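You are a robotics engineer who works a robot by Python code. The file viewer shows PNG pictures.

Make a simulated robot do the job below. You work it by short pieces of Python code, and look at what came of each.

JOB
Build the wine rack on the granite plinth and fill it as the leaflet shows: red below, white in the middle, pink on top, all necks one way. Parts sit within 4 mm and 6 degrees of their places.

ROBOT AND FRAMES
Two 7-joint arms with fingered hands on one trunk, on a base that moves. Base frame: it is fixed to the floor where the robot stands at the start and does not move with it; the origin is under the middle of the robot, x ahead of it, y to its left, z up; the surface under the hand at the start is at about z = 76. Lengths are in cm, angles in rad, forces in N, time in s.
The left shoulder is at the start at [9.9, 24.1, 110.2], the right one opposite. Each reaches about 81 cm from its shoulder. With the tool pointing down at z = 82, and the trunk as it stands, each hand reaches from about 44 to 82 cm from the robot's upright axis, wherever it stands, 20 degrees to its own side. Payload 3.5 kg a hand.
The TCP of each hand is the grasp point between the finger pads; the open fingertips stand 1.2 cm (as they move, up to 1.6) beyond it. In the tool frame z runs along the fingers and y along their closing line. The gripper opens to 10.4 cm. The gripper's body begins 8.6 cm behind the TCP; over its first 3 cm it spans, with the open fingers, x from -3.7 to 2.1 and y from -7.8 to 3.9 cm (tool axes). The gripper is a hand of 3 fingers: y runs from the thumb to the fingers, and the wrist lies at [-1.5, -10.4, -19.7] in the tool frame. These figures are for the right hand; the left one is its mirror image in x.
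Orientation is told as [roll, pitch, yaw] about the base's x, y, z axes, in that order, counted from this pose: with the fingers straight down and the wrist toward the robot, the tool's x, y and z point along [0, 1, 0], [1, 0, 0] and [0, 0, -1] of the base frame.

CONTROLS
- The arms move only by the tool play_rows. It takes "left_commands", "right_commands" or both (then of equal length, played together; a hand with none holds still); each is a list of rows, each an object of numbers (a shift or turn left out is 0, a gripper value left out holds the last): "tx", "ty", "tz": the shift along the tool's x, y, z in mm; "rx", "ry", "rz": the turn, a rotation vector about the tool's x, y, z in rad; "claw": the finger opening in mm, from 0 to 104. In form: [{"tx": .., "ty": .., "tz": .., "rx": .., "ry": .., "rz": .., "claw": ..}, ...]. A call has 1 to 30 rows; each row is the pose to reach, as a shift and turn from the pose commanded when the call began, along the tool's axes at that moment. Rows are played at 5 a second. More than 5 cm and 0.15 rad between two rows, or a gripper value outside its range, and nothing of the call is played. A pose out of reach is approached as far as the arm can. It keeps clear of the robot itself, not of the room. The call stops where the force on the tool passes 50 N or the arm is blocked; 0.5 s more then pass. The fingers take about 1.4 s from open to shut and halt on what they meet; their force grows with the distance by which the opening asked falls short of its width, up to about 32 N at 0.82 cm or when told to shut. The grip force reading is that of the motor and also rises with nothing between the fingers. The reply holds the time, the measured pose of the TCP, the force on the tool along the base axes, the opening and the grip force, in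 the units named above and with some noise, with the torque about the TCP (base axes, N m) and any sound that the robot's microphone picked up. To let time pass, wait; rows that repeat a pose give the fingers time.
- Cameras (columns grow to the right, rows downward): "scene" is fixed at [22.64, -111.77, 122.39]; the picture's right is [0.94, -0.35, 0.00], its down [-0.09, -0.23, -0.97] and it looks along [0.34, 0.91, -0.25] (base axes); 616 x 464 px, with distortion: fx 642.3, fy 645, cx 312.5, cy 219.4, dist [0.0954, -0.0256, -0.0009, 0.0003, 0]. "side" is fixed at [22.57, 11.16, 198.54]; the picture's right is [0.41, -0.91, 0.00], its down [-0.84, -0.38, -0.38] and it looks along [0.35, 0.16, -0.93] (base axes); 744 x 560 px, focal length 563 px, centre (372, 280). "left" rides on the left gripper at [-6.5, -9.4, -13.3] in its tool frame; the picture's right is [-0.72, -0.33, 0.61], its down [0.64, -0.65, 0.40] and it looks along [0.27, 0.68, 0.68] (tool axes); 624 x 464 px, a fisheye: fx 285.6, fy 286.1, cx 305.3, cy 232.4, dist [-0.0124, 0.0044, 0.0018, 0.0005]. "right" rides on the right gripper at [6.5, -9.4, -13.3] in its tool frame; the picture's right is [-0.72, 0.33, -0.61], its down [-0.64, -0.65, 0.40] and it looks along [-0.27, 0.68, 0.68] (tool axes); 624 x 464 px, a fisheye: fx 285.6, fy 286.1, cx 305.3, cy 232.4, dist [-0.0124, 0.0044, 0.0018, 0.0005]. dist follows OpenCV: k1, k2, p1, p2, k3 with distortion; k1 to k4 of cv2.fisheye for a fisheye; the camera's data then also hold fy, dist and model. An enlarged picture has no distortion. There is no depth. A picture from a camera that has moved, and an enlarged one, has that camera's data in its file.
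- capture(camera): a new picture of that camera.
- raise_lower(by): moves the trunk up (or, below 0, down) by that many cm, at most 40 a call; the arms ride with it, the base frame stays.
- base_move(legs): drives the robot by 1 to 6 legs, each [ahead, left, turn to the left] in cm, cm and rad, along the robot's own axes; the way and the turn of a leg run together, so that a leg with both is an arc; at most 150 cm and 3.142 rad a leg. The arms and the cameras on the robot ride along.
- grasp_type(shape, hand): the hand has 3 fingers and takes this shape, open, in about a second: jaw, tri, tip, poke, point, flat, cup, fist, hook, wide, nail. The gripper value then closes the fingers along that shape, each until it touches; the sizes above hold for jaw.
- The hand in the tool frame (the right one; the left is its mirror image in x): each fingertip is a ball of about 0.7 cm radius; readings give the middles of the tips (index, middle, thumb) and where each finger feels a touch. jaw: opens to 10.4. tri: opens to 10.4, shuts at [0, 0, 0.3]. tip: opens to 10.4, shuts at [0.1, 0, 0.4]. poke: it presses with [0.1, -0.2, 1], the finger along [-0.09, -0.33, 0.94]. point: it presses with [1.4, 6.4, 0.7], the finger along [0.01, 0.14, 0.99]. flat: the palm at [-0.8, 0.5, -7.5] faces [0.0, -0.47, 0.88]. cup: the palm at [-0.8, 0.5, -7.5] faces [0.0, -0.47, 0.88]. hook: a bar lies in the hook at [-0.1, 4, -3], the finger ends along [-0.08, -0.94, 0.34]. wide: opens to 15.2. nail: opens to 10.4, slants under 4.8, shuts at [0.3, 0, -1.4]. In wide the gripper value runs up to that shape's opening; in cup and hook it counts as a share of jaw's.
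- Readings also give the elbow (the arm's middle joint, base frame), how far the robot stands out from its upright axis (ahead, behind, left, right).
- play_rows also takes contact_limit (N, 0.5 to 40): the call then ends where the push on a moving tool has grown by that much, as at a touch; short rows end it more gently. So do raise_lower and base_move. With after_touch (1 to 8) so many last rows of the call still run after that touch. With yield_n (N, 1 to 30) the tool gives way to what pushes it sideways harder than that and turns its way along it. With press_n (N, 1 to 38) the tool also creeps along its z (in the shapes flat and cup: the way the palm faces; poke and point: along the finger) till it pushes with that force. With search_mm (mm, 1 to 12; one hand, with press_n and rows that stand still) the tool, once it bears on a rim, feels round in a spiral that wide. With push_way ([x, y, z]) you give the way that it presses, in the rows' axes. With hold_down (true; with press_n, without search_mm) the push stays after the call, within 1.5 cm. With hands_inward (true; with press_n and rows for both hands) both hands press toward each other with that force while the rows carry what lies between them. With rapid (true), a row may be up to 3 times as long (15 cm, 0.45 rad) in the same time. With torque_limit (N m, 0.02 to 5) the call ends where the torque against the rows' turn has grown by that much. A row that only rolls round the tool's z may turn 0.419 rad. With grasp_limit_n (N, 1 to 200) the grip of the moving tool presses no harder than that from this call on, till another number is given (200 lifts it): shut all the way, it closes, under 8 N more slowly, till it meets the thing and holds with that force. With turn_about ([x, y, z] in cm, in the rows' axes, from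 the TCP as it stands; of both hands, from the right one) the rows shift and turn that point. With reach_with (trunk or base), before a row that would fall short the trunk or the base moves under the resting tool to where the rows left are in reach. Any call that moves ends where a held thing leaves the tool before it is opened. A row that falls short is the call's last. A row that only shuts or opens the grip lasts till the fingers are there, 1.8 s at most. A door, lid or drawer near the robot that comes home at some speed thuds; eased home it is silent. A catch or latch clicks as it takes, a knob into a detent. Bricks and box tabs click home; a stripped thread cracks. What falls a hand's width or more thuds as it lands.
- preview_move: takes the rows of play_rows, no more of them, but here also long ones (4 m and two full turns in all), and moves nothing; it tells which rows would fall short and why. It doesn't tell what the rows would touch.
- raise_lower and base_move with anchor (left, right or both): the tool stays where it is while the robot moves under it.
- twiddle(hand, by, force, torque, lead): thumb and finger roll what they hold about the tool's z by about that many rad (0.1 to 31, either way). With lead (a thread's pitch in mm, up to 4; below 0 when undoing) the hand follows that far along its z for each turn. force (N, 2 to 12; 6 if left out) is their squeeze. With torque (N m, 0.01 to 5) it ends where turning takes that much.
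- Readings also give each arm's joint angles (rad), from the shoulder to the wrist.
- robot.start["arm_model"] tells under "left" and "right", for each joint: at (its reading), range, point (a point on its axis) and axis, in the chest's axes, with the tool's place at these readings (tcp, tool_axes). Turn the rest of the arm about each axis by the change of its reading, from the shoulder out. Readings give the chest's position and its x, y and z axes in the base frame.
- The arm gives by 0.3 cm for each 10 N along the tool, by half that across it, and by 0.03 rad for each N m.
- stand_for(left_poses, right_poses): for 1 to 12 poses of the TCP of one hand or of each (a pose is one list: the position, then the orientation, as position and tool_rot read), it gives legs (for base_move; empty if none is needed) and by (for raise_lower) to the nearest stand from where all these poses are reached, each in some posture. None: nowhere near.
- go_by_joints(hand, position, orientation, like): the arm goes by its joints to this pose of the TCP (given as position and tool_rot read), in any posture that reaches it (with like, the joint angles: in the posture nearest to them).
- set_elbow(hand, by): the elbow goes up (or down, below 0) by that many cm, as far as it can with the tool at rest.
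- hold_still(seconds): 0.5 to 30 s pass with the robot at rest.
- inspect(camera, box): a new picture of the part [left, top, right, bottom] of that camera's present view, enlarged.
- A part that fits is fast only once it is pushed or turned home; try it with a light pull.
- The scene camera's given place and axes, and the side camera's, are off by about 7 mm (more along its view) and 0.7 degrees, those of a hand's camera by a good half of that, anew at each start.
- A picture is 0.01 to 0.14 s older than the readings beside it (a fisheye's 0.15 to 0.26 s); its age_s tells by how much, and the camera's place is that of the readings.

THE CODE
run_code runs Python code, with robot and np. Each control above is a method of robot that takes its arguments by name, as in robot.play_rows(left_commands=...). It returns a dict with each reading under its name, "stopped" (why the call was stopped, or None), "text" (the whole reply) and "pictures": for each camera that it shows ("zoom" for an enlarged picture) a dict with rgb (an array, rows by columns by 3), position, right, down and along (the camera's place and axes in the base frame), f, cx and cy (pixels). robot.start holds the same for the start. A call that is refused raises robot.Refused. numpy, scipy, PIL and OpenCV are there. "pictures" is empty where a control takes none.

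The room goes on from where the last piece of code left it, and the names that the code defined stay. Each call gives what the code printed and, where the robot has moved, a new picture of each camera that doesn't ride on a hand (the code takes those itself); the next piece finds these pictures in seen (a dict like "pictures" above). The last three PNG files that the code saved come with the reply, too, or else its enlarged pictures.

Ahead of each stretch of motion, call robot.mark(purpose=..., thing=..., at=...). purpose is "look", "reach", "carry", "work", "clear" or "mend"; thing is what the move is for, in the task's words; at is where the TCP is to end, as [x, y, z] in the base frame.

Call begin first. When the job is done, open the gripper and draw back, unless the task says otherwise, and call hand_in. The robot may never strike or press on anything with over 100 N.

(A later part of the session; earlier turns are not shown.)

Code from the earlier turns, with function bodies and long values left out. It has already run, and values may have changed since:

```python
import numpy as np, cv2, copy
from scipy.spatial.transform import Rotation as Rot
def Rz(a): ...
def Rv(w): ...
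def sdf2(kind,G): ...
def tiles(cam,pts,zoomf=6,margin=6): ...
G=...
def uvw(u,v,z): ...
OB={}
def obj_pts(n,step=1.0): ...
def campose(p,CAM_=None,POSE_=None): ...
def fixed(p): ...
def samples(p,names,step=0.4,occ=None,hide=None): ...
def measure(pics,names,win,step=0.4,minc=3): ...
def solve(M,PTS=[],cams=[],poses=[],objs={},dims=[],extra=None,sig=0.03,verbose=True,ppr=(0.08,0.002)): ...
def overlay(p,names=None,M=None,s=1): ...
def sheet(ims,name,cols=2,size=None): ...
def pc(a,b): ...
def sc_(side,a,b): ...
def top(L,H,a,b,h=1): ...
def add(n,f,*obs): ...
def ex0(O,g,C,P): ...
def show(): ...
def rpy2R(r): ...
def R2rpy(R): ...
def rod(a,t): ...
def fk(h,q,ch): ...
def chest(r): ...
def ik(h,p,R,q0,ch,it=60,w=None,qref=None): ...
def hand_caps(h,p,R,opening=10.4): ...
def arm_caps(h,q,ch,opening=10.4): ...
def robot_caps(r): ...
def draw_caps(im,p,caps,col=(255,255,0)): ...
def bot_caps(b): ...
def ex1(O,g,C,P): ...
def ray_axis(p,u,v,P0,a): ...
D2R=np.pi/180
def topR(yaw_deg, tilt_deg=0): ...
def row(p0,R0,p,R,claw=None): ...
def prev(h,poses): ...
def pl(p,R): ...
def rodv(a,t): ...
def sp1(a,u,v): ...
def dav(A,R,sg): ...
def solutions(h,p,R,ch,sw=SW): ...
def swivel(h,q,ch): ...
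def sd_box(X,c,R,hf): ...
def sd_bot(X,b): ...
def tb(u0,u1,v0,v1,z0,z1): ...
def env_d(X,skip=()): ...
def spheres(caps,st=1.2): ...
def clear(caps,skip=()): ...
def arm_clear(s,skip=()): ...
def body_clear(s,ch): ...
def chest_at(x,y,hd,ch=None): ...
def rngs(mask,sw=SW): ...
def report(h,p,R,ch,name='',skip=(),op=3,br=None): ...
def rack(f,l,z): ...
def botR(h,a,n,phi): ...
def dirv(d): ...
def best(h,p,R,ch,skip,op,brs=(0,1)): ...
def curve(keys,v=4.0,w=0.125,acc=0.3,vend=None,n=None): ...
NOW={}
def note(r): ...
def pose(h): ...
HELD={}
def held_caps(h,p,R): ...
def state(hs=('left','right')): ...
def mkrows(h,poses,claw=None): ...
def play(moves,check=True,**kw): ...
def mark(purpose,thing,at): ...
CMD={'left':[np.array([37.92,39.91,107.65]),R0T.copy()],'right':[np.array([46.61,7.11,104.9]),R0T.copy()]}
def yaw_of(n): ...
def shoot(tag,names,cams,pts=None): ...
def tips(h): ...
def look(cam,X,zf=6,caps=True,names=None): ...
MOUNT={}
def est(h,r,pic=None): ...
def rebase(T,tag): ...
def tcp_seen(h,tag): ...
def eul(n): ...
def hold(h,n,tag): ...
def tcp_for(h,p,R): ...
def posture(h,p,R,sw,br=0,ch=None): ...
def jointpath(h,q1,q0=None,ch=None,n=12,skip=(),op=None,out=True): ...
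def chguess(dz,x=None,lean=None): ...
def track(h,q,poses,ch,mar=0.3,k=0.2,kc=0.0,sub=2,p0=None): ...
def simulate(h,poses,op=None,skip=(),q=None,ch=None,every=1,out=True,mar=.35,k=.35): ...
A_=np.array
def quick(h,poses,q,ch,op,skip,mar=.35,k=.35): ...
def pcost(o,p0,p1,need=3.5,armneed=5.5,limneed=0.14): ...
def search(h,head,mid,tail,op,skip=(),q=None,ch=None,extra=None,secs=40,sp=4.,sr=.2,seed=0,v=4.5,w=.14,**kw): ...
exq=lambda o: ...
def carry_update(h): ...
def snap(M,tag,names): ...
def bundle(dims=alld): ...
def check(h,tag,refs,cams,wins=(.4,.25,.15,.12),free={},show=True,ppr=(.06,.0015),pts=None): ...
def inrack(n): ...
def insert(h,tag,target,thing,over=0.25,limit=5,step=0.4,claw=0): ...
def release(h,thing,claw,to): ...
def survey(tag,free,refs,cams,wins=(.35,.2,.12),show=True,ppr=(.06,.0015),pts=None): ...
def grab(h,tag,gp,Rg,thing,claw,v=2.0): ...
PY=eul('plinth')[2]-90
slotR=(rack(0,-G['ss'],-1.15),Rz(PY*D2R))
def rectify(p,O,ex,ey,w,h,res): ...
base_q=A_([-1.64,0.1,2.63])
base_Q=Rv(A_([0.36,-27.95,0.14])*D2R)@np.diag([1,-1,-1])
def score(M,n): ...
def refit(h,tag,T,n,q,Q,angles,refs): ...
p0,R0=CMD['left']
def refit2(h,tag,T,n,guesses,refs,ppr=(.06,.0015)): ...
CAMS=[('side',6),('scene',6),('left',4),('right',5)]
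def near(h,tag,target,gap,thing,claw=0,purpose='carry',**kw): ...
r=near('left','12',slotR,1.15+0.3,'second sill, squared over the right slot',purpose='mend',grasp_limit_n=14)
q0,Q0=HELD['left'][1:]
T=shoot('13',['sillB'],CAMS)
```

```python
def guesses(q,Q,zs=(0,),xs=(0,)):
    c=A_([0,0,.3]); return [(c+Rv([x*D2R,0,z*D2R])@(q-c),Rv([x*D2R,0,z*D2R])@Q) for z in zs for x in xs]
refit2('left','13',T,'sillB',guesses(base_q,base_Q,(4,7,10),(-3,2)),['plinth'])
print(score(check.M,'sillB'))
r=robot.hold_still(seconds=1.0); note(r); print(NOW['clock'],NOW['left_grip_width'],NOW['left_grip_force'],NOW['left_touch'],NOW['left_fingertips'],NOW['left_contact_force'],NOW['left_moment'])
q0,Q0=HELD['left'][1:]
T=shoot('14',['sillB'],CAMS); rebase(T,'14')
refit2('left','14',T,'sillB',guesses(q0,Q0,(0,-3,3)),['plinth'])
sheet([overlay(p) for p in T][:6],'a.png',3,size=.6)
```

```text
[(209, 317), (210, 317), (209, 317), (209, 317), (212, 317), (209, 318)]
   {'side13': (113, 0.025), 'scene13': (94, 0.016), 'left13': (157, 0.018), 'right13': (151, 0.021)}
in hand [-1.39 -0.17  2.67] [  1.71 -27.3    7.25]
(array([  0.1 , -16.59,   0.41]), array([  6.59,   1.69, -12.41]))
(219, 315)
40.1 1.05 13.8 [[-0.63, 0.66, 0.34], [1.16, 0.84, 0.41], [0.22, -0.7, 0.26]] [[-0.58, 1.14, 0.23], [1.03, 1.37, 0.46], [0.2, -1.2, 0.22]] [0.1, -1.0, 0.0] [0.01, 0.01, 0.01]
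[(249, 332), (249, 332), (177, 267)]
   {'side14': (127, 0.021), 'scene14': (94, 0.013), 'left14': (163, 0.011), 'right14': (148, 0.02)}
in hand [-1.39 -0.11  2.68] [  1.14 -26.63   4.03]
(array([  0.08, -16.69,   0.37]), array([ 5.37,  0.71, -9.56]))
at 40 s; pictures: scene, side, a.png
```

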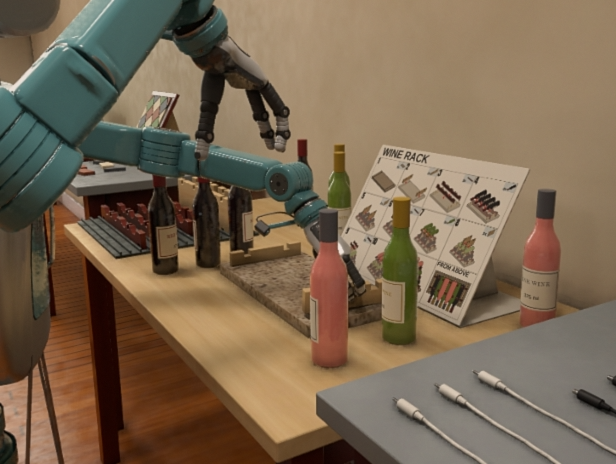

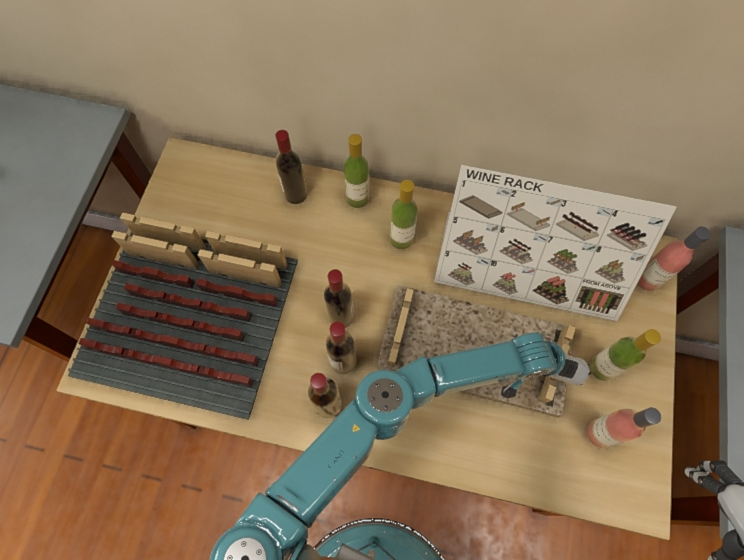

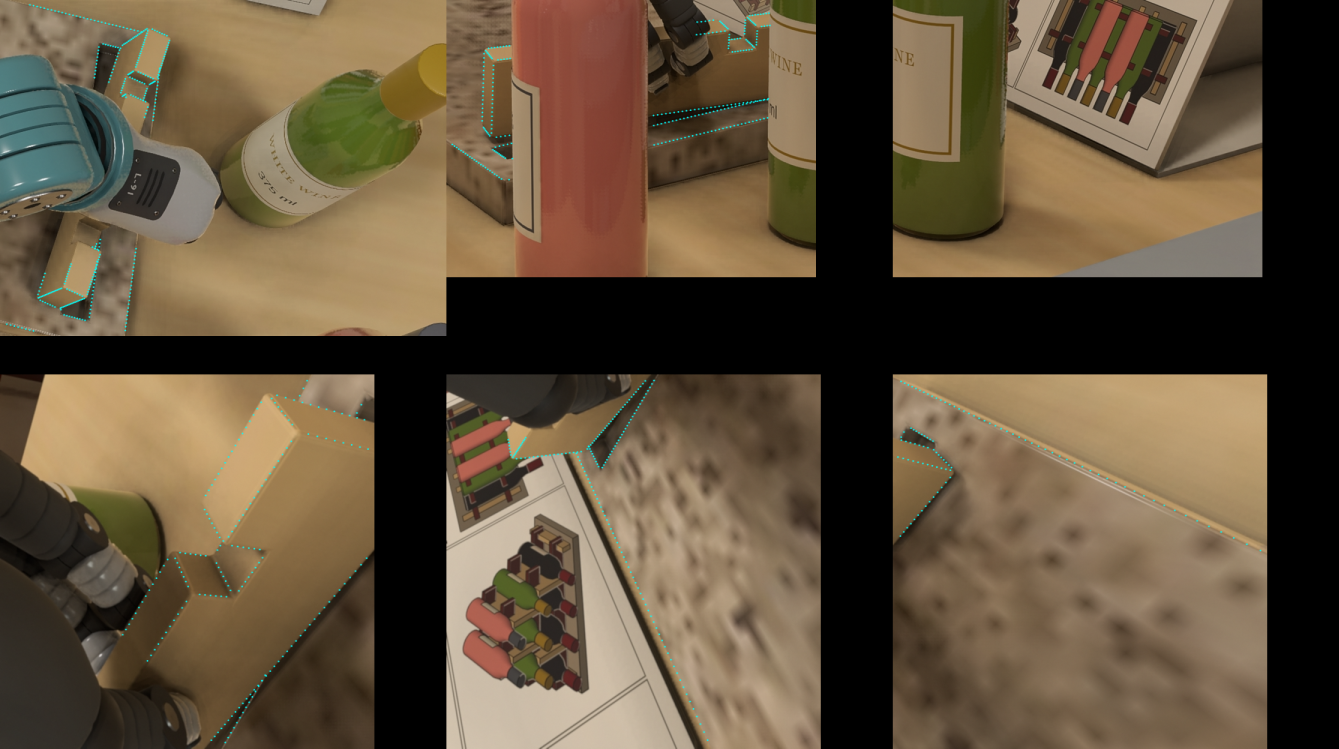

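```python
q0,Q0=HELD['left'][1:]; qg,Qg=guesses(q0,Q0,(-3.3,),(0,))[0]; HELD['left']=('sillB',qg,Qg)
CMD['left']=list(tcp_seen('left','14')); tp,tR=tcp_for('left',*slotR); goal=(tp+[0,0,1.15+.35],tR)
ps=curve([tuple(CMD['left']),goal],n=14); mark('mend','second sill, squared over the right slot',tp)
r=play({'left':(ps,0)}); state(['left']); print(NOW['left_touch'],NOW['left_fingertips'])
carry_update('left'); T=shoot('15',['sillB'],CAMS); rebase(T,'15')
refit2('left','15',T,'sillB',guesses(qg,Qg,(0,-3,3)),['plinth'])
sheet([overlay(p) for p in T][:6],'a.png',3,size=.6)
```

```text
left pos [ 65.56 -12.8   81.48] rpy [ 26.41  -0.74 -79.53] | cmd err [-0.02 -0.09 -0.01] [-0.24  0.19  0.15] | fk-pos [ 0.01  0.03 -0.02] 
   F [-0.4, -0.6, 0.0] M [0.02, -0.03, 0.05] grip 1.09 13.8 q [1.585, -0.112, -1.609, 0.86, 1.276, -0.651, -0.473] sw 86
t 43.0 chest [7.84, -0.11, 110.73] lean 12.7 base [0.15, 0.03, 0.0] stopped: None
[[-0.6, 0.78, 0.23], [1.05, 0.7, 0.26], [0.0, -0.71, 0.32]] [[-0.54, 1.18, 0.27], [1.15, 1.26, 0.29], [0.08, -1.2, 0.29]]
[(216, 341), (217, 341), (99, 229)]
   {'side15': (134, 0.021), 'scene15': (87, 0.016), 'left15': (183, 0.009), 'right15': (124, 0.029)}
in hand [-1.49  0.07  2.69] [ -0.79 -26.11  -2.36]
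(array([ -0.09, -17.2 ,   0.26]), array([-2.06, -0.16,  2.99]))
at 43 s; pictures: scene, side, a.png
```

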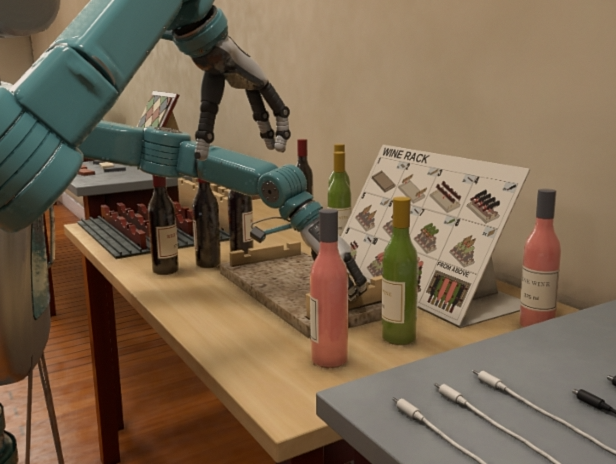

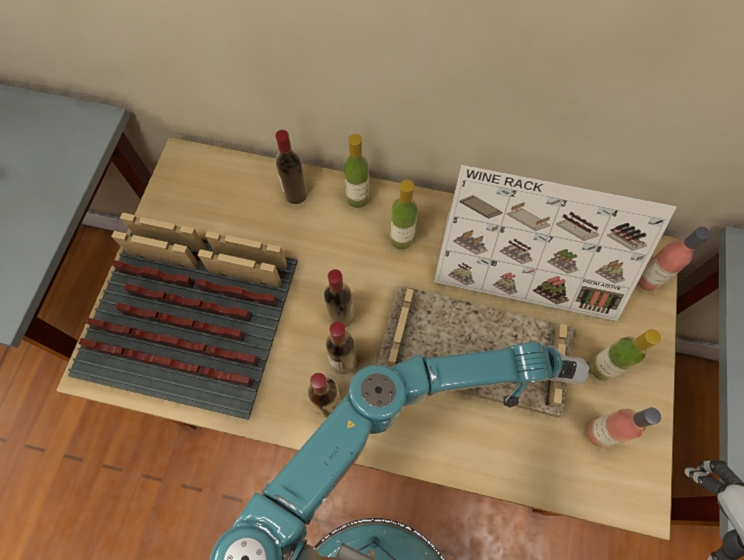

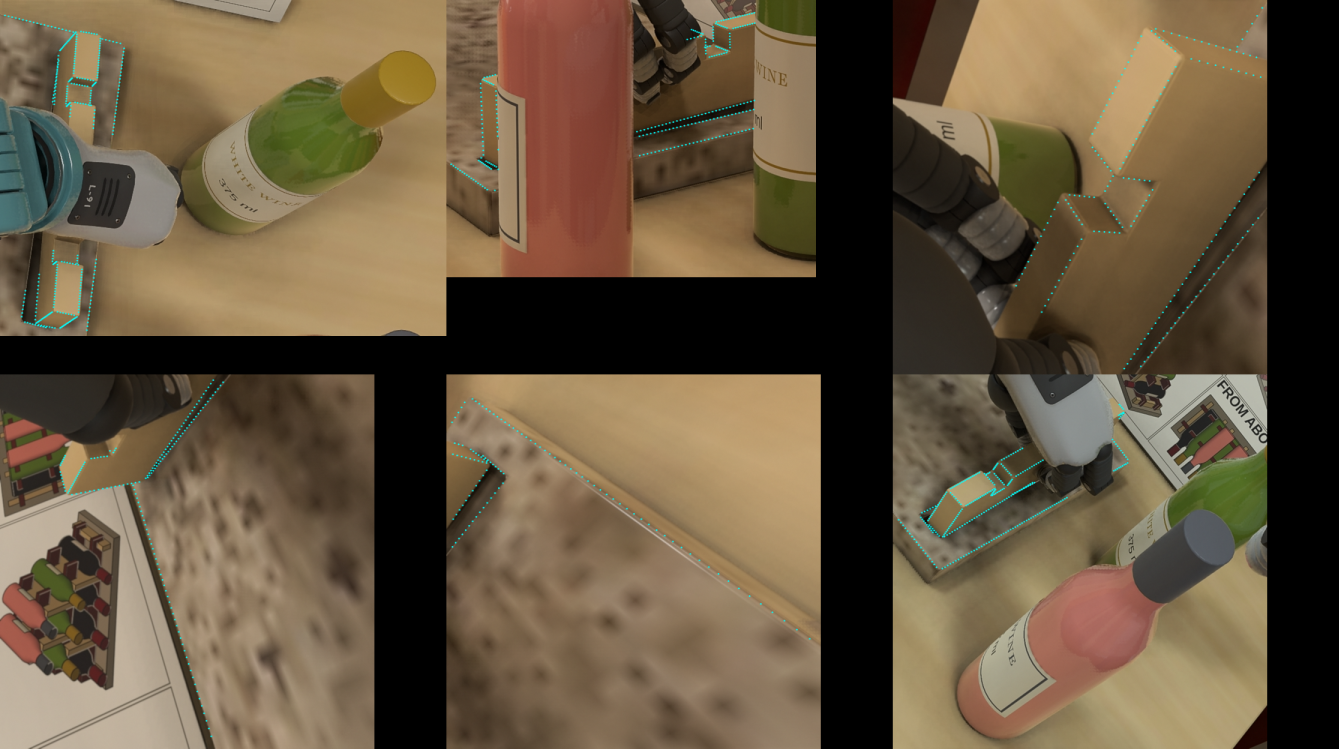

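```python
cnt=[100]
def peek(h,cams=None,zs=(0,),refs=['plinth']):
    cnt[0]+=1; tag=str(cnt[0]); n,q0,Q0=HELD[h]; carry_update(h); T=shoot(tag,[n],cams or CAMS); rebase(T,tag)
    refit2(h,tag,T,n,guesses(q0,Q0,zs),refs); return tag
for dt in(1.0,1.0):
    r=robot.hold_still(seconds=dt); note(r); print(NOW['clock'],NOW['left_grip_width'],NOW['left_grip_force'],NOW['left_fingertips'])
    tag=peek('left',zs=(0,-3,3))
sheet([overlay(p) for p in check.T][:3],'a.png',3,size=.5)
```

```text
44.0 1.09 14.1 [[-0.54, 1.18, 0.27], [1.15, 1.26, 0.29], [0.08, -1.2, 0.29]]
[(216, 343), (216, 344), (216, 342)]
   {'side101': (132, 0.021), 'scene101': (87, 0.014), 'left101': (186, 0.01), 'right101': (119, 0.025)}
in hand [-1.49  0.08  2.69] [ -0.83 -26.02  -2.42]
(array([ -0.07, -17.19,   0.24]), array([-2.12, -0.17,  3.09]))
45.0 1.08 14.1 [[-0.54, 1.18, 0.27], [1.15, 1.26, 0.29], [0.08, -1.2, 0.29]]
[(214, 334), (215, 335), (215, 334)]
   {'side102': (132, 0.022), 'scene102': (85, 0.013), 'left102': (183, 0.009), 'right102': (124, 0.022)}
in hand [-1.47  0.04  2.69] [ -0.31 -26.42  -1.24]
(array([ -0.06, -17.15,   0.26]), array([-1.36,  0.18,  2.05]))
at 45 s; pictures: scene, side, a.png
```

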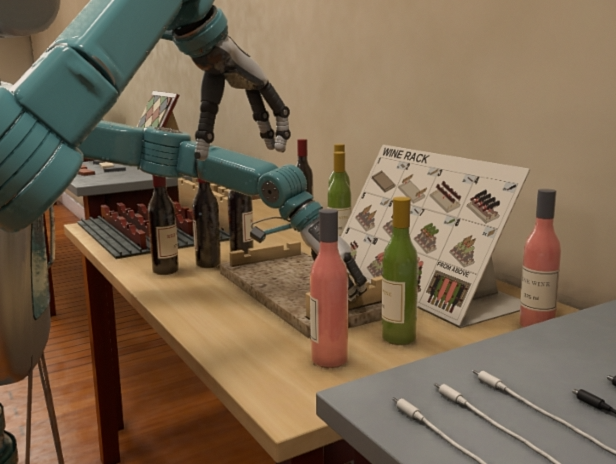

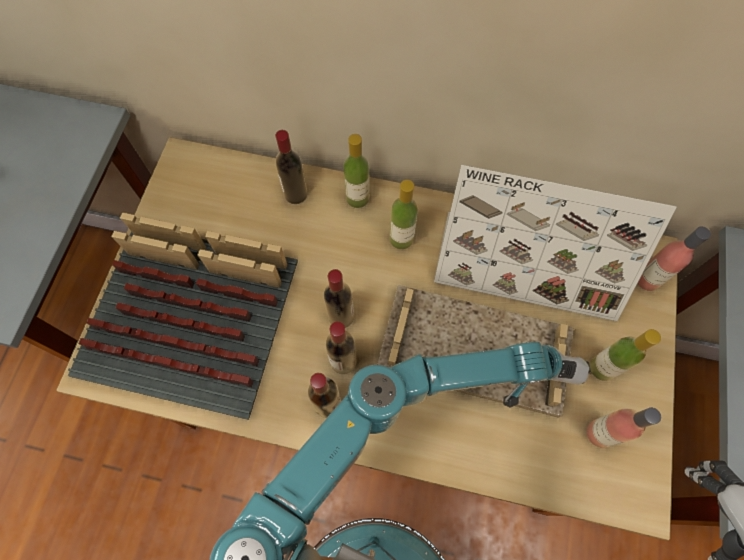

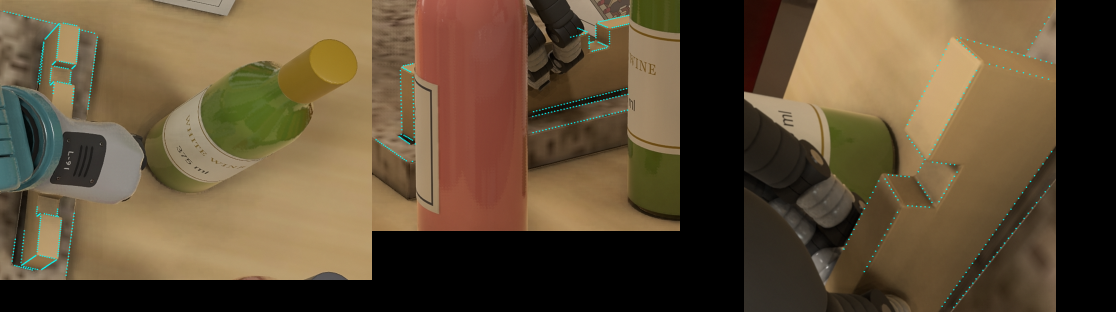

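```python
QR=lambda:Rz(PY*D2R)
def by_point(R0,loc,fl_z,roll=0,pitch=0,yaw=0):
    """part pose with its point loc at rack place fl_z; angles in degrees about the rack's ahead, left and up axes"""
    R=QR()@Rot.from_euler('xyz',[roll,pitch,yaw],degrees=True).as_matrix()@R0; return rack(*fl_z)-R@A_(loc,float),R
def where(n,loc): return (OB[n]['p']+OB[n]['R']@A_(loc,float)-OB['plinth']['p'])@QR()
Cn=(-8.5,.7,0); wall=-G['ss']+0.79
def sillpose(f,l,z,roll,pitch): return by_point(np.eye(3),Cn,(f,l,z),roll,pitch)
def through(h,tag,part_poses,thing,purpose='carry',claw=0,**kw):
    CMD[h]=list(tcp_seen(h,tag)); ps=[tcp_for(h,*pp) for pp in part_poses]; mark(purpose,thing,ps[-1][0])
    r=play({h:(ps,claw)},**kw)
    if r: state([h]); print(NOW.get(h+'_touch'))
    return r
pa=sillpose(-8.36,wall-.3,0.12,-8,-3); print([np.round((pa[0]+pa[1]@A_(c)-OB['plinth']['p'])@QR(),2) for c in[(-8.5,.7,0),(-8.5,-.7,0),(8.5,.7,0),(8.5,-.7,0)]])
now=(OB['sillB']['p'],OB['sillB']['R'])
r=through('left',tag,curve([now,pa],n=3),'second sill, corner first over the right slot','mend')
tag=peek('left',zs=(0,-3,3)); print('corner',where('sillB',Cn),'wall',wall)
sheet([overlay(p) for p in check.T][:6],'a.png',3,size=.6)
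```

```text
[array([ -8.36, -16.55,   0.12]), array([ -8.37, -17.94,   0.31]), array([  8.62, -16.55,   1.01]), array([  8.61, -17.94,   1.2 ])]
left pos [ 65.57 -12.5   81.95] rpy [ 29.74  -7.16 -81.99] | cmd err [-0.   -0.03  0.14] [ 0.21 -0.11 -0.09] | fk-pos [-0.05 -0.03 -0.04] 
   F [0.1, 0.8, -1.2] M [-0.01, 0.02, 0.03] grip 1.08 14.0 q [1.555, -0.003, -1.607, 1.021, 1.164, -0.524, -0.394] sw 85
t 46.1 chest [7.84, -0.12, 110.73] lean 12.7 base [0.15, 0.03, 0.0] stopped: None
[[-0.64, 0.74, 0.3], [1.14, 0.68, 0.34], [0.14, -0.7, 0.24]]
[(255, 373), (254, 373), (254, 373)]
   {'side103': (151, 0.025), 'scene103': (110, 0.012), 'left103': (185, 0.01), 'right103': (153, 0.023)}
in hand [-1.48  0.03  2.68] [ -0.11 -26.46  -1.18]
(array([  0.1 , -17.24,   0.7 ]), array([-7.53, -3.05,  0.02]))
corner [ -8.39 -16.55   0.15] wall -16.25115066527344
at 46 s; pictures: scene, side, a.png
```

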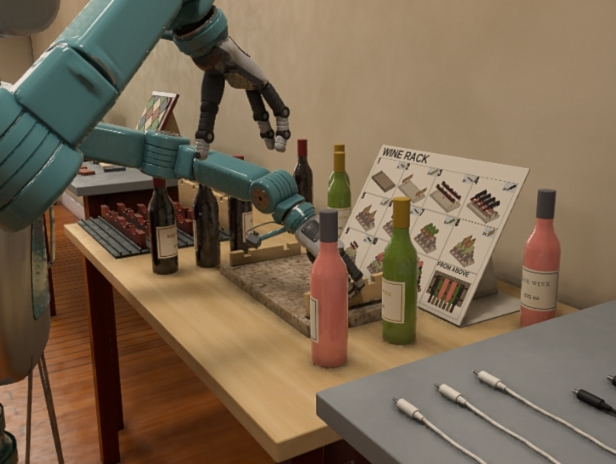

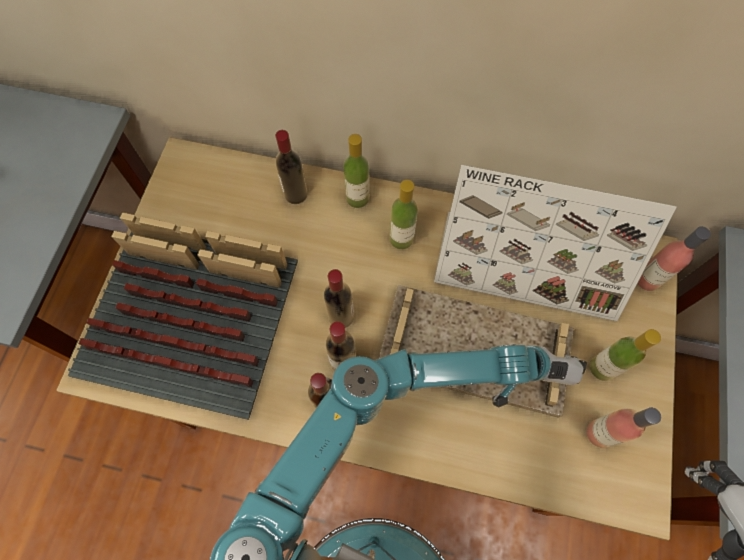

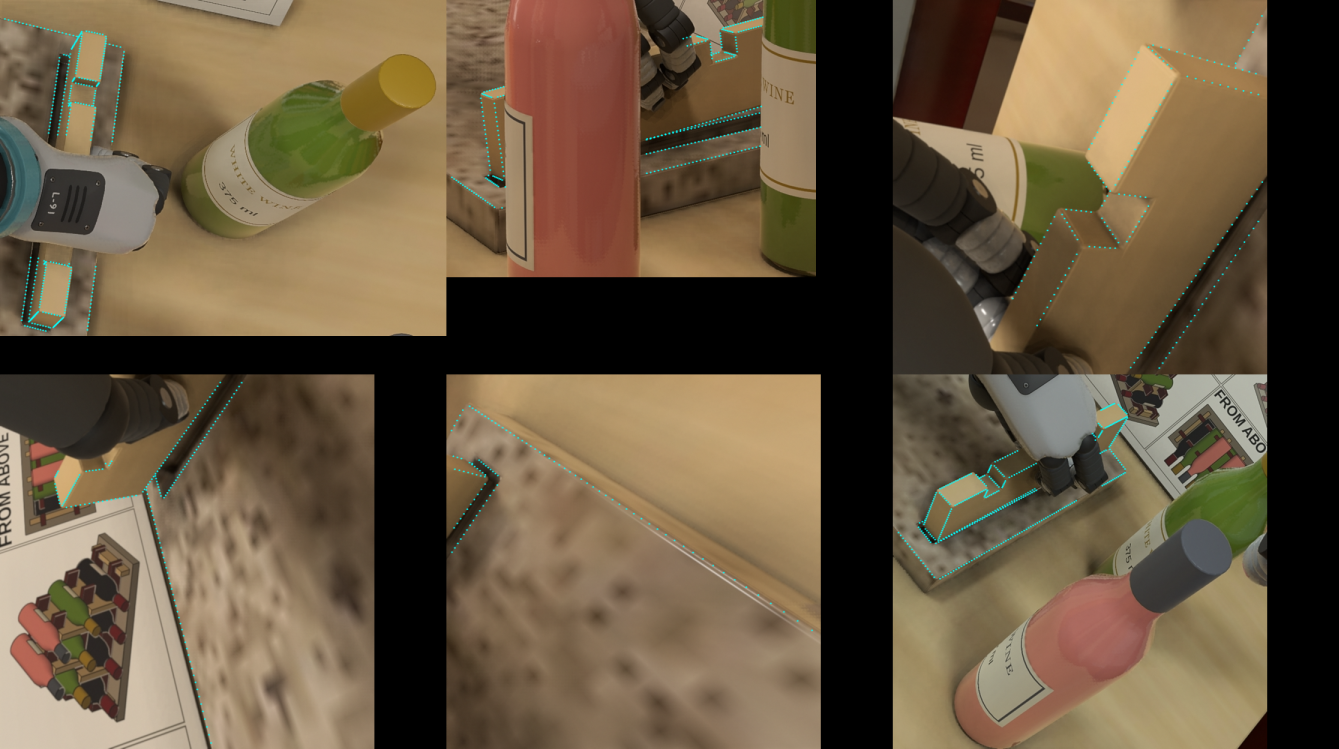

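```python
seq=[sillpose(-8.39,wall-.27,-0.02,-7.5,-3),sillpose(-8.39,wall-.22,-0.13,-7.5,-3),sillpose(-8.39,wall-.0,-0.14,-7.5,-3),sillpose(-8.40,wall-.0,-0.26,-6,-3),sillpose(-8.42,wall-.05,-0.40,-3,-3),sillpose(-8.44,wall-.08,-0.52,0,-3)]
r=through('left',tag,seq,'second sill into the right slot',contact_limit=5)
tag=peek('left',zs=(0,-3,3)); print('corner',where('sillB',Cn),where('sillB',(8.5,.7,0)),'wall',wall)
sheet([overlay(p) for p in check.T][:6],'a.png',3,size=.6)
```

```text
left pos [ 65.51 -12.68  81.24] rpy [ 29.79   0.23 -81.42] | cmd err [-0.03  0.01  0.14] [-0.14 -0.36  0.02] | fk-pos [-0.03 -0.11 -0.1 ] 
   F [0.2, 0.2, -0.6] M [0.01, -0.01, 0.01] grip 1.08 13.8 q [1.597, -0.098, -1.667, 0.909, 1.225, -0.611, -0.433] sw 89
t 47.7 chest [7.83, -0.13, 110.74] lean 12.7 base [0.15, 0.03, 0.0] stopped: None
[[-0.61, 0.73, 0.29], [1.08, 0.79, 0.29], [0.12, -0.68, 0.31]]
[(165, 292), (171, 273), (163, 292)]
   {'side104': (129, 0.019), 'scene104': (85, 0.016), 'left104': (160, 0.013), 'right104': (124, 0.023)}
in hand [-1.46  0.04  2.69] [ -0.37 -26.61  -1.21]
(array([  0.03, -17.05,  -0.11]), array([-0.5 , -3.12,  0.06]))
corner [ -8.45 -16.36  -0.57] [  8.52 -16.34   0.35] wall -16.25115066527344
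at 48 s; pictures: scene, side, a.png
```

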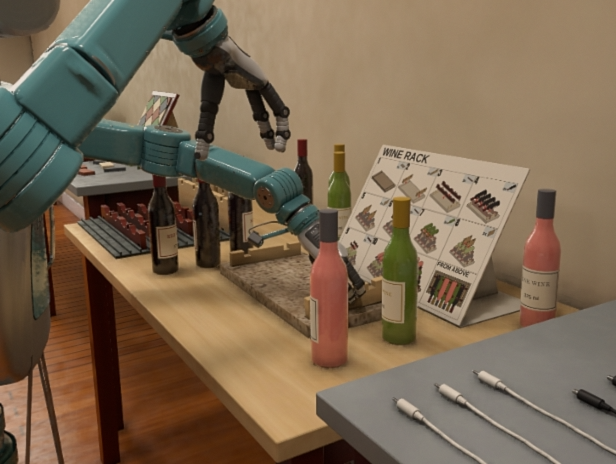

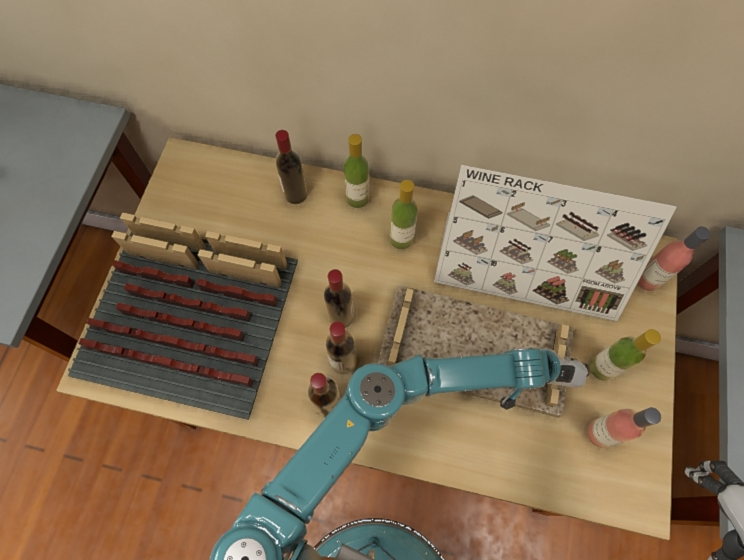

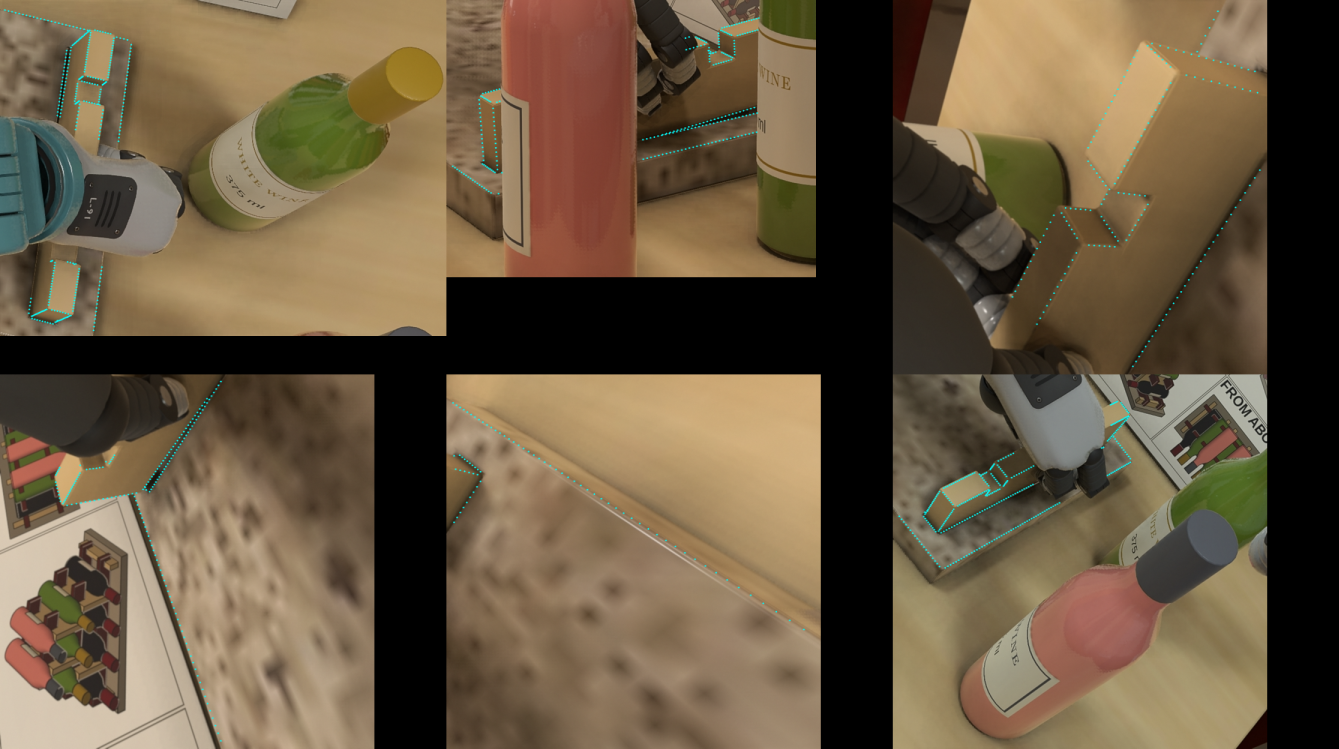

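```python
l0=-G['ss']+.7+.01
seq=[sillpose(-8.5,l0,-0.62,0,-2),sillpose(-8.52,l0,-0.68,0,-1),sillpose(-8.52,l0,-0.8,0,0),sillpose(-8.51,l0,-1.0,0,0),sillpose(-8.51,l0,-1.15,0,0),sillpose(-8.51,l0,-1.27,0,0),sillpose(-8.51,l0,-1.37,0,0)]
r=through('left',tag,seq,'second sill into the right slot',contact_limit=4)
tag=peek('left',zs=(0,)); print('corner',where('sillB',Cn),where('sillB',(8.5,.7,0)))
sheet([overlay(p) for p in check.T][:6],'a.png',3,size=.6)
```

```text
left pos [ 65.69 -12.65  80.08] rpy [ 26.41   0.69 -81.59] | cmd err [0.07 0.03 0.28] [ 0.02  0.19 -0.15] | fk-pos [-0.04 -0.04 -0.04] 
   F [-0.3, 0.7, 1.8] M [0.01, 0.01, 0.02] grip 1.09 13.6 q [1.566, -0.143, -1.62, 0.784, 1.349, -0.641, -0.593] sw 86
t 49.3 chest [7.81, -0.1, 110.75] lean 12.7 base [0.15, 0.03, 0.0] stopped: None
[[-0.6, 0.84, 0.32], [1.07, 0.77, 0.28], [0.05, -0.78, 0.32]]
[(189, 264)]
   {'side105': (121, 0.024), 'scene105': (91, 0.013), 'left105': (135, 0.01), 'right105': (112, 0.023)}
in hand [-1.46  0.07  2.68] [ -0.69 -26.5   -1.35]
(array([  0.01, -17.09,  -1.12]), array([-0.3 ,  0.1 ,  0.07]))
corner [ -8.49 -16.4   -1.11] [  8.51 -16.38  -1.14]
at 49 s; pictures: scene, side, a.png
```

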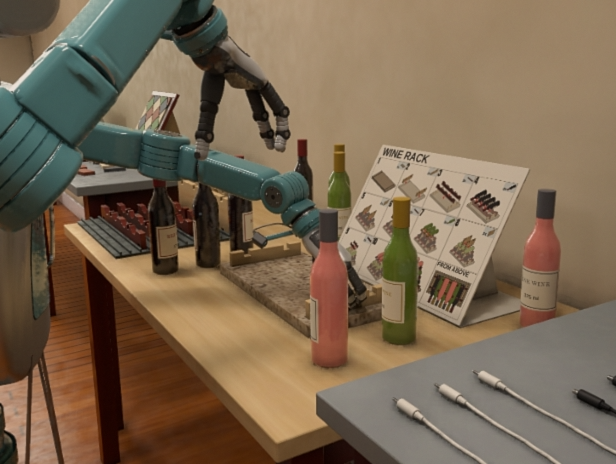

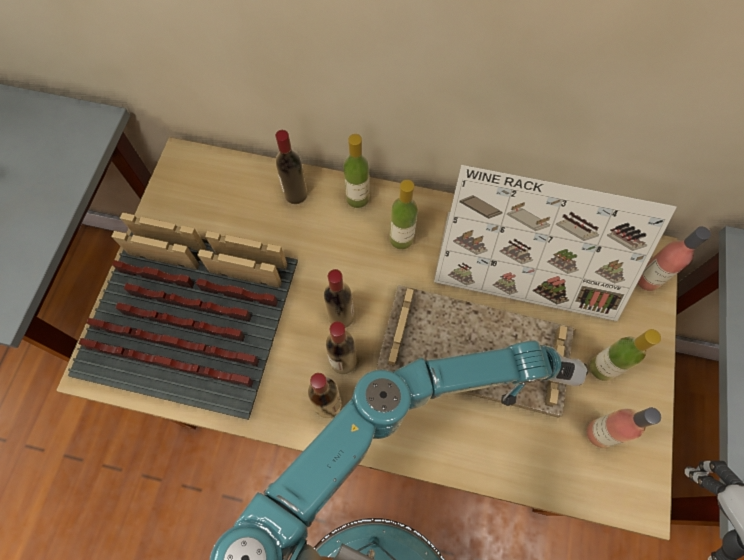

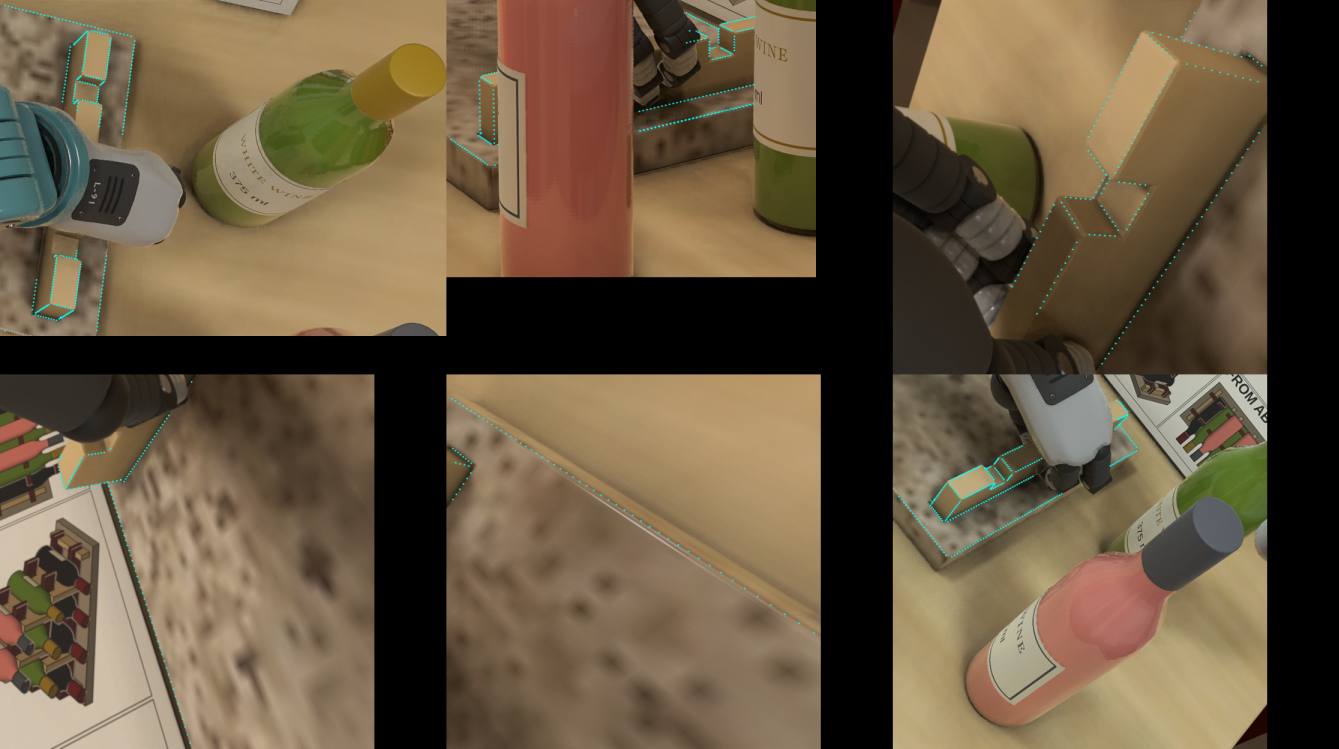

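```python
HELD.pop('left'); OB['sillB']['zmin']=OB['sillA']['zmin']=OB['plinth']['p'][2]+0.25
CMD['left']=list(tcp_seen('left',tag)); p0,R0=CMD['left']
def tray_grasp(n,depth,tilt=0,along=0):
    H={'sill':'Hs','panel':'Hp'}.get(OB[n]['kind'],'Hr'); return OB[n]['p']+OB[n]['R'][:,0]*along+[0,0,G[H]-depth],topR(yaw_of(n),tilt)
g1,Rg=tray_grasp('long1',0.9,0,-0.1); pre=g1+[0,0,4]
K=[(p0,R0),(p0+[0,0,9],R0),(A_([56,6,101.]),rpy2R(A_([25,-8,-62])*D2R)),(A_([51,33,112.]),rpy2R(A_([15,-8,-15])*D2R)),(A_([39,56,100.]),topR(8,4)),(pre+[0,0,7],Rg),(pre,Rg)]
ret=curve(K,v=4.8,w=.145); q=simulate('left',ret,every=3,op=3); print(simulate.W)
q=simulate('left',curve([(pre,Rg),(g1,Rg)],v=2),q=q,op=2.4,every=9); print(simulate.W)
HELD['left']=('long1',(OB['long1']['p']-g1)@Rg,Rg.T@OB['long1']['R'])
zr=-1.12+G['Hs']-2.42
railB=(rack(G['rs'],0,zr),Rz((PY+90)*D2R)); tp,tR=tcp_for('left',*railB); hov=tp+[0,0,2.42+1.0]; print(tp)
hd=[(g1,Rg),(g1+[0,0,10],Rg)]; tl=[(hov+[0,0,18],tR),(hov,tR)]
md=[(A_([40,58,112.]),topR(11)),(A_([52,32,113.]),topR(10)),(A_([63,6,112.]),topR(10))]
K=search('left',hd,md,tl,1.4,skip=('tray','sillA','sillB'),q=q,secs=50,armneed=5.5,need=4.5,limneed=.1,sr=.1,sp=3,v=4.8)
path=curve(K,v=4.8,w=.14); simulate('left',path,q=q,every=2,op=1.4); print(simulate.W); KL1=K
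HELD.pop('left')
```

```text
1 [ 65.6 -12.7  81. ] sw 86 [ 1.58 -0.13 -1.62  0.81  1.35 -0.66 -0.58] (4.8, 'r1') (0.5, 'sillB') 
4 [63.4 -8.1 90.4] sw 91 [ 1.78  0.14 -1.61  1.3   1.22 -0.8  -0.17] (2.4, 'r1') (8.0, 'sillB') 
7 [58.7  2.8 98.2] sw 91 [ 1.91  0.53 -1.55  1.83  1.11 -0.99  0.24] (7.9, 'r1') (18.7, 'plinth') 
10 [ 54.7  15.  104.2] sw 88 [ 2.04  0.88 -1.46  2.11  1.19 -1.18  0.44] (15.0, 'r1') (12.1, 'r2') 
13 [ 51.1  28.3 108. ] sw 80 [ 2.15  1.21 -1.4   2.17  1.33 -1.36  0.49] (20.1, 'r1') (6.7, 'r2') 
16 [ 46.2  41.4 106.5] sw 72 [ 2.16  1.55 -1.39  2.14  1.4  -1.44  0.41] (22.2, 'r1') (10.5, 'r2') 
19 [ 40.1  52.8 100.6] sw 71 [ 2.12  1.88 -1.46  2.05  1.44 -1.34  0.2 ] (24.0, 'r1') (18.6, 'long2') 
22 [33.7 61.6 91.9] sw 76 [ 2.1   2.11 -1.66  1.86  1.5  -1.13 -0.09] (24.0, 'r1') (9.9, 'long2') 
25 [31.9 63.7 84.5] sw 83 [ 2.12  2.16 -1.88  1.77  1.51 -0.94 -0.21] (20.9, 'long1') (2.9, 'long1') 
26 [31.9 63.7 83.8] sw 84 [ 2.13  2.16 -1.91  1.76  1.51 -0.92 -0.22] (20.2, 'long1') (2.2, 'long1') 
{'arm': (2.4, 'r1'), 'hand': (0.5, 'sillB'), 'held': (99, ''), 'short': 0, 'lim': 0.27, 'sw': 84, 'n': 26}
1 [31.9 63.7 83.5] sw 84 [ 2.13  2.16 -1.92  1.76  1.51 -0.91 -0.22] (20.0, 'long1') (1.8, 'long1') 
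6 [31.9 63.7 79.8] sw 88 [ 2.15  2.15 -2.05  1.72  1.5  -0.8  -0.24] (16.6, 'long1') (0.2, 'long1') 
{'arm': (16.6, 'long1'), 'hand': (0.2, 'long1'), 'held': (99, ''), 'short': 0, 'lim': 0.41, 'sw': 88, 'n': 6}
[67.43  4.79 81.96]
cost 13.3 -> 5.9 in 69 rounds
   via [ 44.   58.  108.4] [-1.  0. 12.]
   via [ 51.9  29.2 114.1] [ 3.  8. 17.]
   via [ 52.4   5.2 109.6] [ 7.  6. 20.]
1 [31.9 63.7 80.8] sw 87 [ 2.15  2.16 -2.01  1.73  1.5  -0.83 -0.24] (18.7, 'tray') (1.2, 'long2') (0.3, 'tray') 
3 [32.7 63.2 86.6] sw 81 [ 2.11  2.14 -1.82  1.79  1.51 -0.99 -0.17] (24.0, 'r1') (4.9, 'long2') (3.9, 'long2') 
5 [35.9 61.1 95. ] sw 74 [ 2.1   2.02 -1.59  1.83  1.51 -1.21  0.  ] (24.0, 'r1') (13.0, 'long2') (11.0, 'long2') 
7 [ 40.3  57.1 102. ] sw 68 [ 2.12  1.82 -1.42  1.83  1.48 -1.42  0.2 ] (24.0, 'r1') (20.0, 'mid1') (8.3, 'r2') 
9 [ 44.5  50.8 107.4] sw 65 [ 2.15  1.58 -1.33  1.83  1.44 -1.62  0.43] (23.3, 'r1') (18.9, 'r3') (4.5, 'r2') 
11 [ 47.7  42.8 110.7] sw 68 [ 2.2   1.32 -1.32  1.84  1.43 -1.76  0.69] (21.9, 'r1') (13.8, 'r3') (7.3, 'r2') 
13 [ 49.9  34.  112.2] sw 76 [ 2.25  1.07 -1.37  1.83  1.45 -1.84  0.94] (20.1, 'r1') (11.4, 'r2') (8.9, 'r2') 
15 [ 51.4  24.8 112.3] sw 87 [ 2.31  0.81 -1.47  1.78  1.49 -1.85  1.18] (18.6, 'r1') (11.7, 'r2') (9.6, 'r2') 
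17 [ 52.9  15.8 111.1] sw 98 [ 2.34  0.54 -1.57  1.68  1.52 -1.8   1.35] (17.7, 'r1') (15.4, 'r2') (9.2, 'r2') 
19 [ 57.    8.2 108.2] sw 104 [ 2.28  0.31 -1.64  1.49  1.46 -1.68  1.38] (16.3, 'r1') (21.3, 'r2') (7.3, 'r2') 
21 [ 63.5   5.3 102.5] sw 104 [ 2.14  0.21 -1.7   1.3   1.32 -1.47  1.3 ] (12.9, 'r1') (20.8, 'leaflet') (8.8, 'g3') 
23 [66.7  4.8 94.1] sw 103 [ 1.99  0.18 -1.77  1.24  1.19 -1.28  1.32] (8.2, 'r1') (14.1, 'leaflet') (6.2, 'g3') 
25 [67.4  4.8 87.9] sw 104 [ 1.89  0.17 -1.83  1.21  1.1  -1.19  1.37] (4.9, 'r1') (8.5, 'plinth') (3.5, 'sillB') 
27 [67.4  4.8 85.4] sw 104 [ 1.84  0.16 -1.85  1.19  1.07 -1.15  1.39] (3.6, 'r1') (6.0, 'plinth') (1.0, 'sillA') 
{'arm': (3.6, 'r1'), 'hand': (1.2, 'long2'), 'held': (0.3, 'tray'), 'short': 0, 'lim': 0.15, 'sw': 105, 'n': 27}
at 49 s; pictures: none, as the robot has not moved
```

```python
for sw0 in(100,112,122):
    q0=posture('left',p0,R0,sw0); s=solutions('left',p0,R0,chest(NOW),np.radians([sw0])); print(sw0,s['E'][0],NOW['left_elbow'])
    q=simulate('left',ret,q=q0,out=False,op=3); print('  ',simulate.W)
    q=simulate('left',curve([(pre,Rg),(g1,Rg)],v=2),q=q,op=2.4,out=False); print('  ',q,simulate.W['lim'])
    HELD['left']=('long1',(OB['long1']['p']-g1)@Rg,Rg.T@OB['long1']['R'])
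    q=simulate('left',path+[(tp+[0,0,1.5],tR),(tp,tR)],q=q,out=False,op=1.4); print('  ',simulate.W); HELD.pop('left')
```

```text
100 [ 38.74  16.48 105.57] [38.4, 16.9, 103.76]
   {'arm': (5.0, 'r1'), 'hand': (0.5, 'sillB'), 'held': (99, ''), 'short': 0, 'lim': 0.26, 'sw': 62, 'n': 26}
   [ 2.54  2.29 -2.11  1.72  1.3  -1.09 -0.3 ] 0.28
   {'arm': (3.8, 'r1'), 'hand': (1.2, 'long2'), 'held': (-1.3, 'sillB'), 'short': 0, 'lim': 0.29, 'sw': 113, 'n': 29}
112 [ 38.8   15.88 107.22] [38.4, 16.9, 103.76]
   {'arm': (6.2, 'r1'), 'hand': (0.5, 'sillB'), 'held': (99, ''), 'short': 0, 'lim': 0.16, 'sw': 60, 'n': 26}
   [ 2.57  2.3  -2.11  1.72  1.29 -1.11 -0.31] 0.27
   {'arm': (3.9, 'r1'), 'hand': (1.2, 'long2'), 'held': (-1.3, 'sillB'), 'short': 0, 'lim': 0.28, 'sw': 114, 'n': 29}
122 [ 38.7   15.18 108.49] [38.4, 16.9, 103.76]
   {'arm': (7.4, 'r1'), 'hand': (0.5, 'sillB'), 'held': (99, ''), 'short': 0, 'lim': 0.09, 'sw': 60, 'n': 26}
   [ 2.57  2.3  -2.11  1.72  1.29 -1.11 -0.31] 0.27
   {'arm': (3.9, 'r1'), 'hand': (1.2, 'long2'), 'held': (-1.3, 'sillB'), 'short': 0, 'lim': 0.28, 'sw': 114, 'n': 29}
at 49 s; pictures: none, as the robot has not moved
```

```python
r=release('left','second sill',30,p0)
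mark('clear','elbow up, clear of the standing reds',p0)
r=robot.set_elbow(hand='left',by=3); note(r); state(['left']); print(r['text'][:150])
simulate('left',ret,out=False,op=3); print(simulate.W)
if simulate.W['arm'][0]>4.5:
    mark('reach','first long rail of the wine rack',g1)
    r=play({'left':(ret,[30]*12+[25]*(len(ret)-12))}); state(['left'])
    for n in('sillA','sillB'):
        e=eul(n); OB[n]['R']=Rz(e[2]*D2R); OB[n]['p']=rack(0,17.05*(1 if n=='sillA' else -1),-1.12)
    survey('16',{'sillA':[0,1,2,5],'sillB':[0,1,2,5]},['plinth'],[('side',6),('scene',6),('right',5)],wins=(.2,.12,.1))
    print(inrack('sillA'),inrack('sillB'))
    survey('17',{'long1':[0,1,5]},['long2','mid1','mid2'],[('side',6),('left',4)],show=False); print(OB['long1']['p'],eul('long1'),tcp_seen('left','17')[0])
```

```text
left pos [ 65.6  -12.57  79.99] rpy [ 26.41   0.69 -81.47] | cmd err [-0.06  0.13 -0.06] [ 0.03 -0.01 -0.05] | fk-pos [-0.06 -0.13 -0.14] 
   F [0.4, 0.2, -0.2] M [0.0, 0.0, -0.03] grip 3.2 0.1 q [1.679, -0.159, -1.89, 0.796, 1.604, -0.518, -0.559] sw 104
t 51.9 chest [7.86, -0.11, 110.65] lean 12.7 base [0.15, 0.03, 0.0] stopped: None
clock: 51.9
left_position: [65.6, -12.57, 79.99]
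left_tool_rot: [0.461, 0.012, -1.422]
left_contact_force: [0.4, 0.2, -0.2]
left_moment: [0.0, 0.0, -0
{'arm': (5.3, 'r1'), 'hand': (0.5, 'sillB'), 'held': (99, ''), 'short': 0, 'lim': 0.25, 'sw': 61, 'n': 26}
left pos [32.01 63.86 83.62] rpy [ 0.23  0.17 11.12] | cmd err [ 0.16  0.19 -0.21] [ 0.19  0.21 -0.03] | fk-pos [ 0.01 -0.07 -0.01] 
   F [-0.2, -0.7, -0.3] M [-0.04, 0.01, -0.02] grip 2.38 0.0 q [2.325, 2.196, -1.97, 1.751, 1.421, -1.04, -0.237] sw 75
t 57.6 chest [7.84, -0.11, 110.75] lean 12.7 base [0.15, 0.03, 0.0] stopped: None
   {'side16': (428, 0.024), 'scene16': (299, 0.014), 'right16': (435, 0.018)}
[('right16', array([-0.02, -0.08,  0.03]), array([ 0.05, -0.04,  0.03]))]
(array([-0.01, 17.03, -1.15]), array([  0.  ,   0.  , 179.84])) (array([  0.02, -17.04,  -1.12]), array([0.  , 0.  , 0.04]))
   {'side17': (203, 0.028), 'left17': (594, 0.03)}
[('left17', array([-0.04,  0.15,  0.15]), array([ 0.06, -0.05,  0.09]))]
[31.83 63.76 76.6 ] [  0.     0.   101.27] [31.97 64.   83.79]
at 58 s; pictures: scene, side, a.png
```

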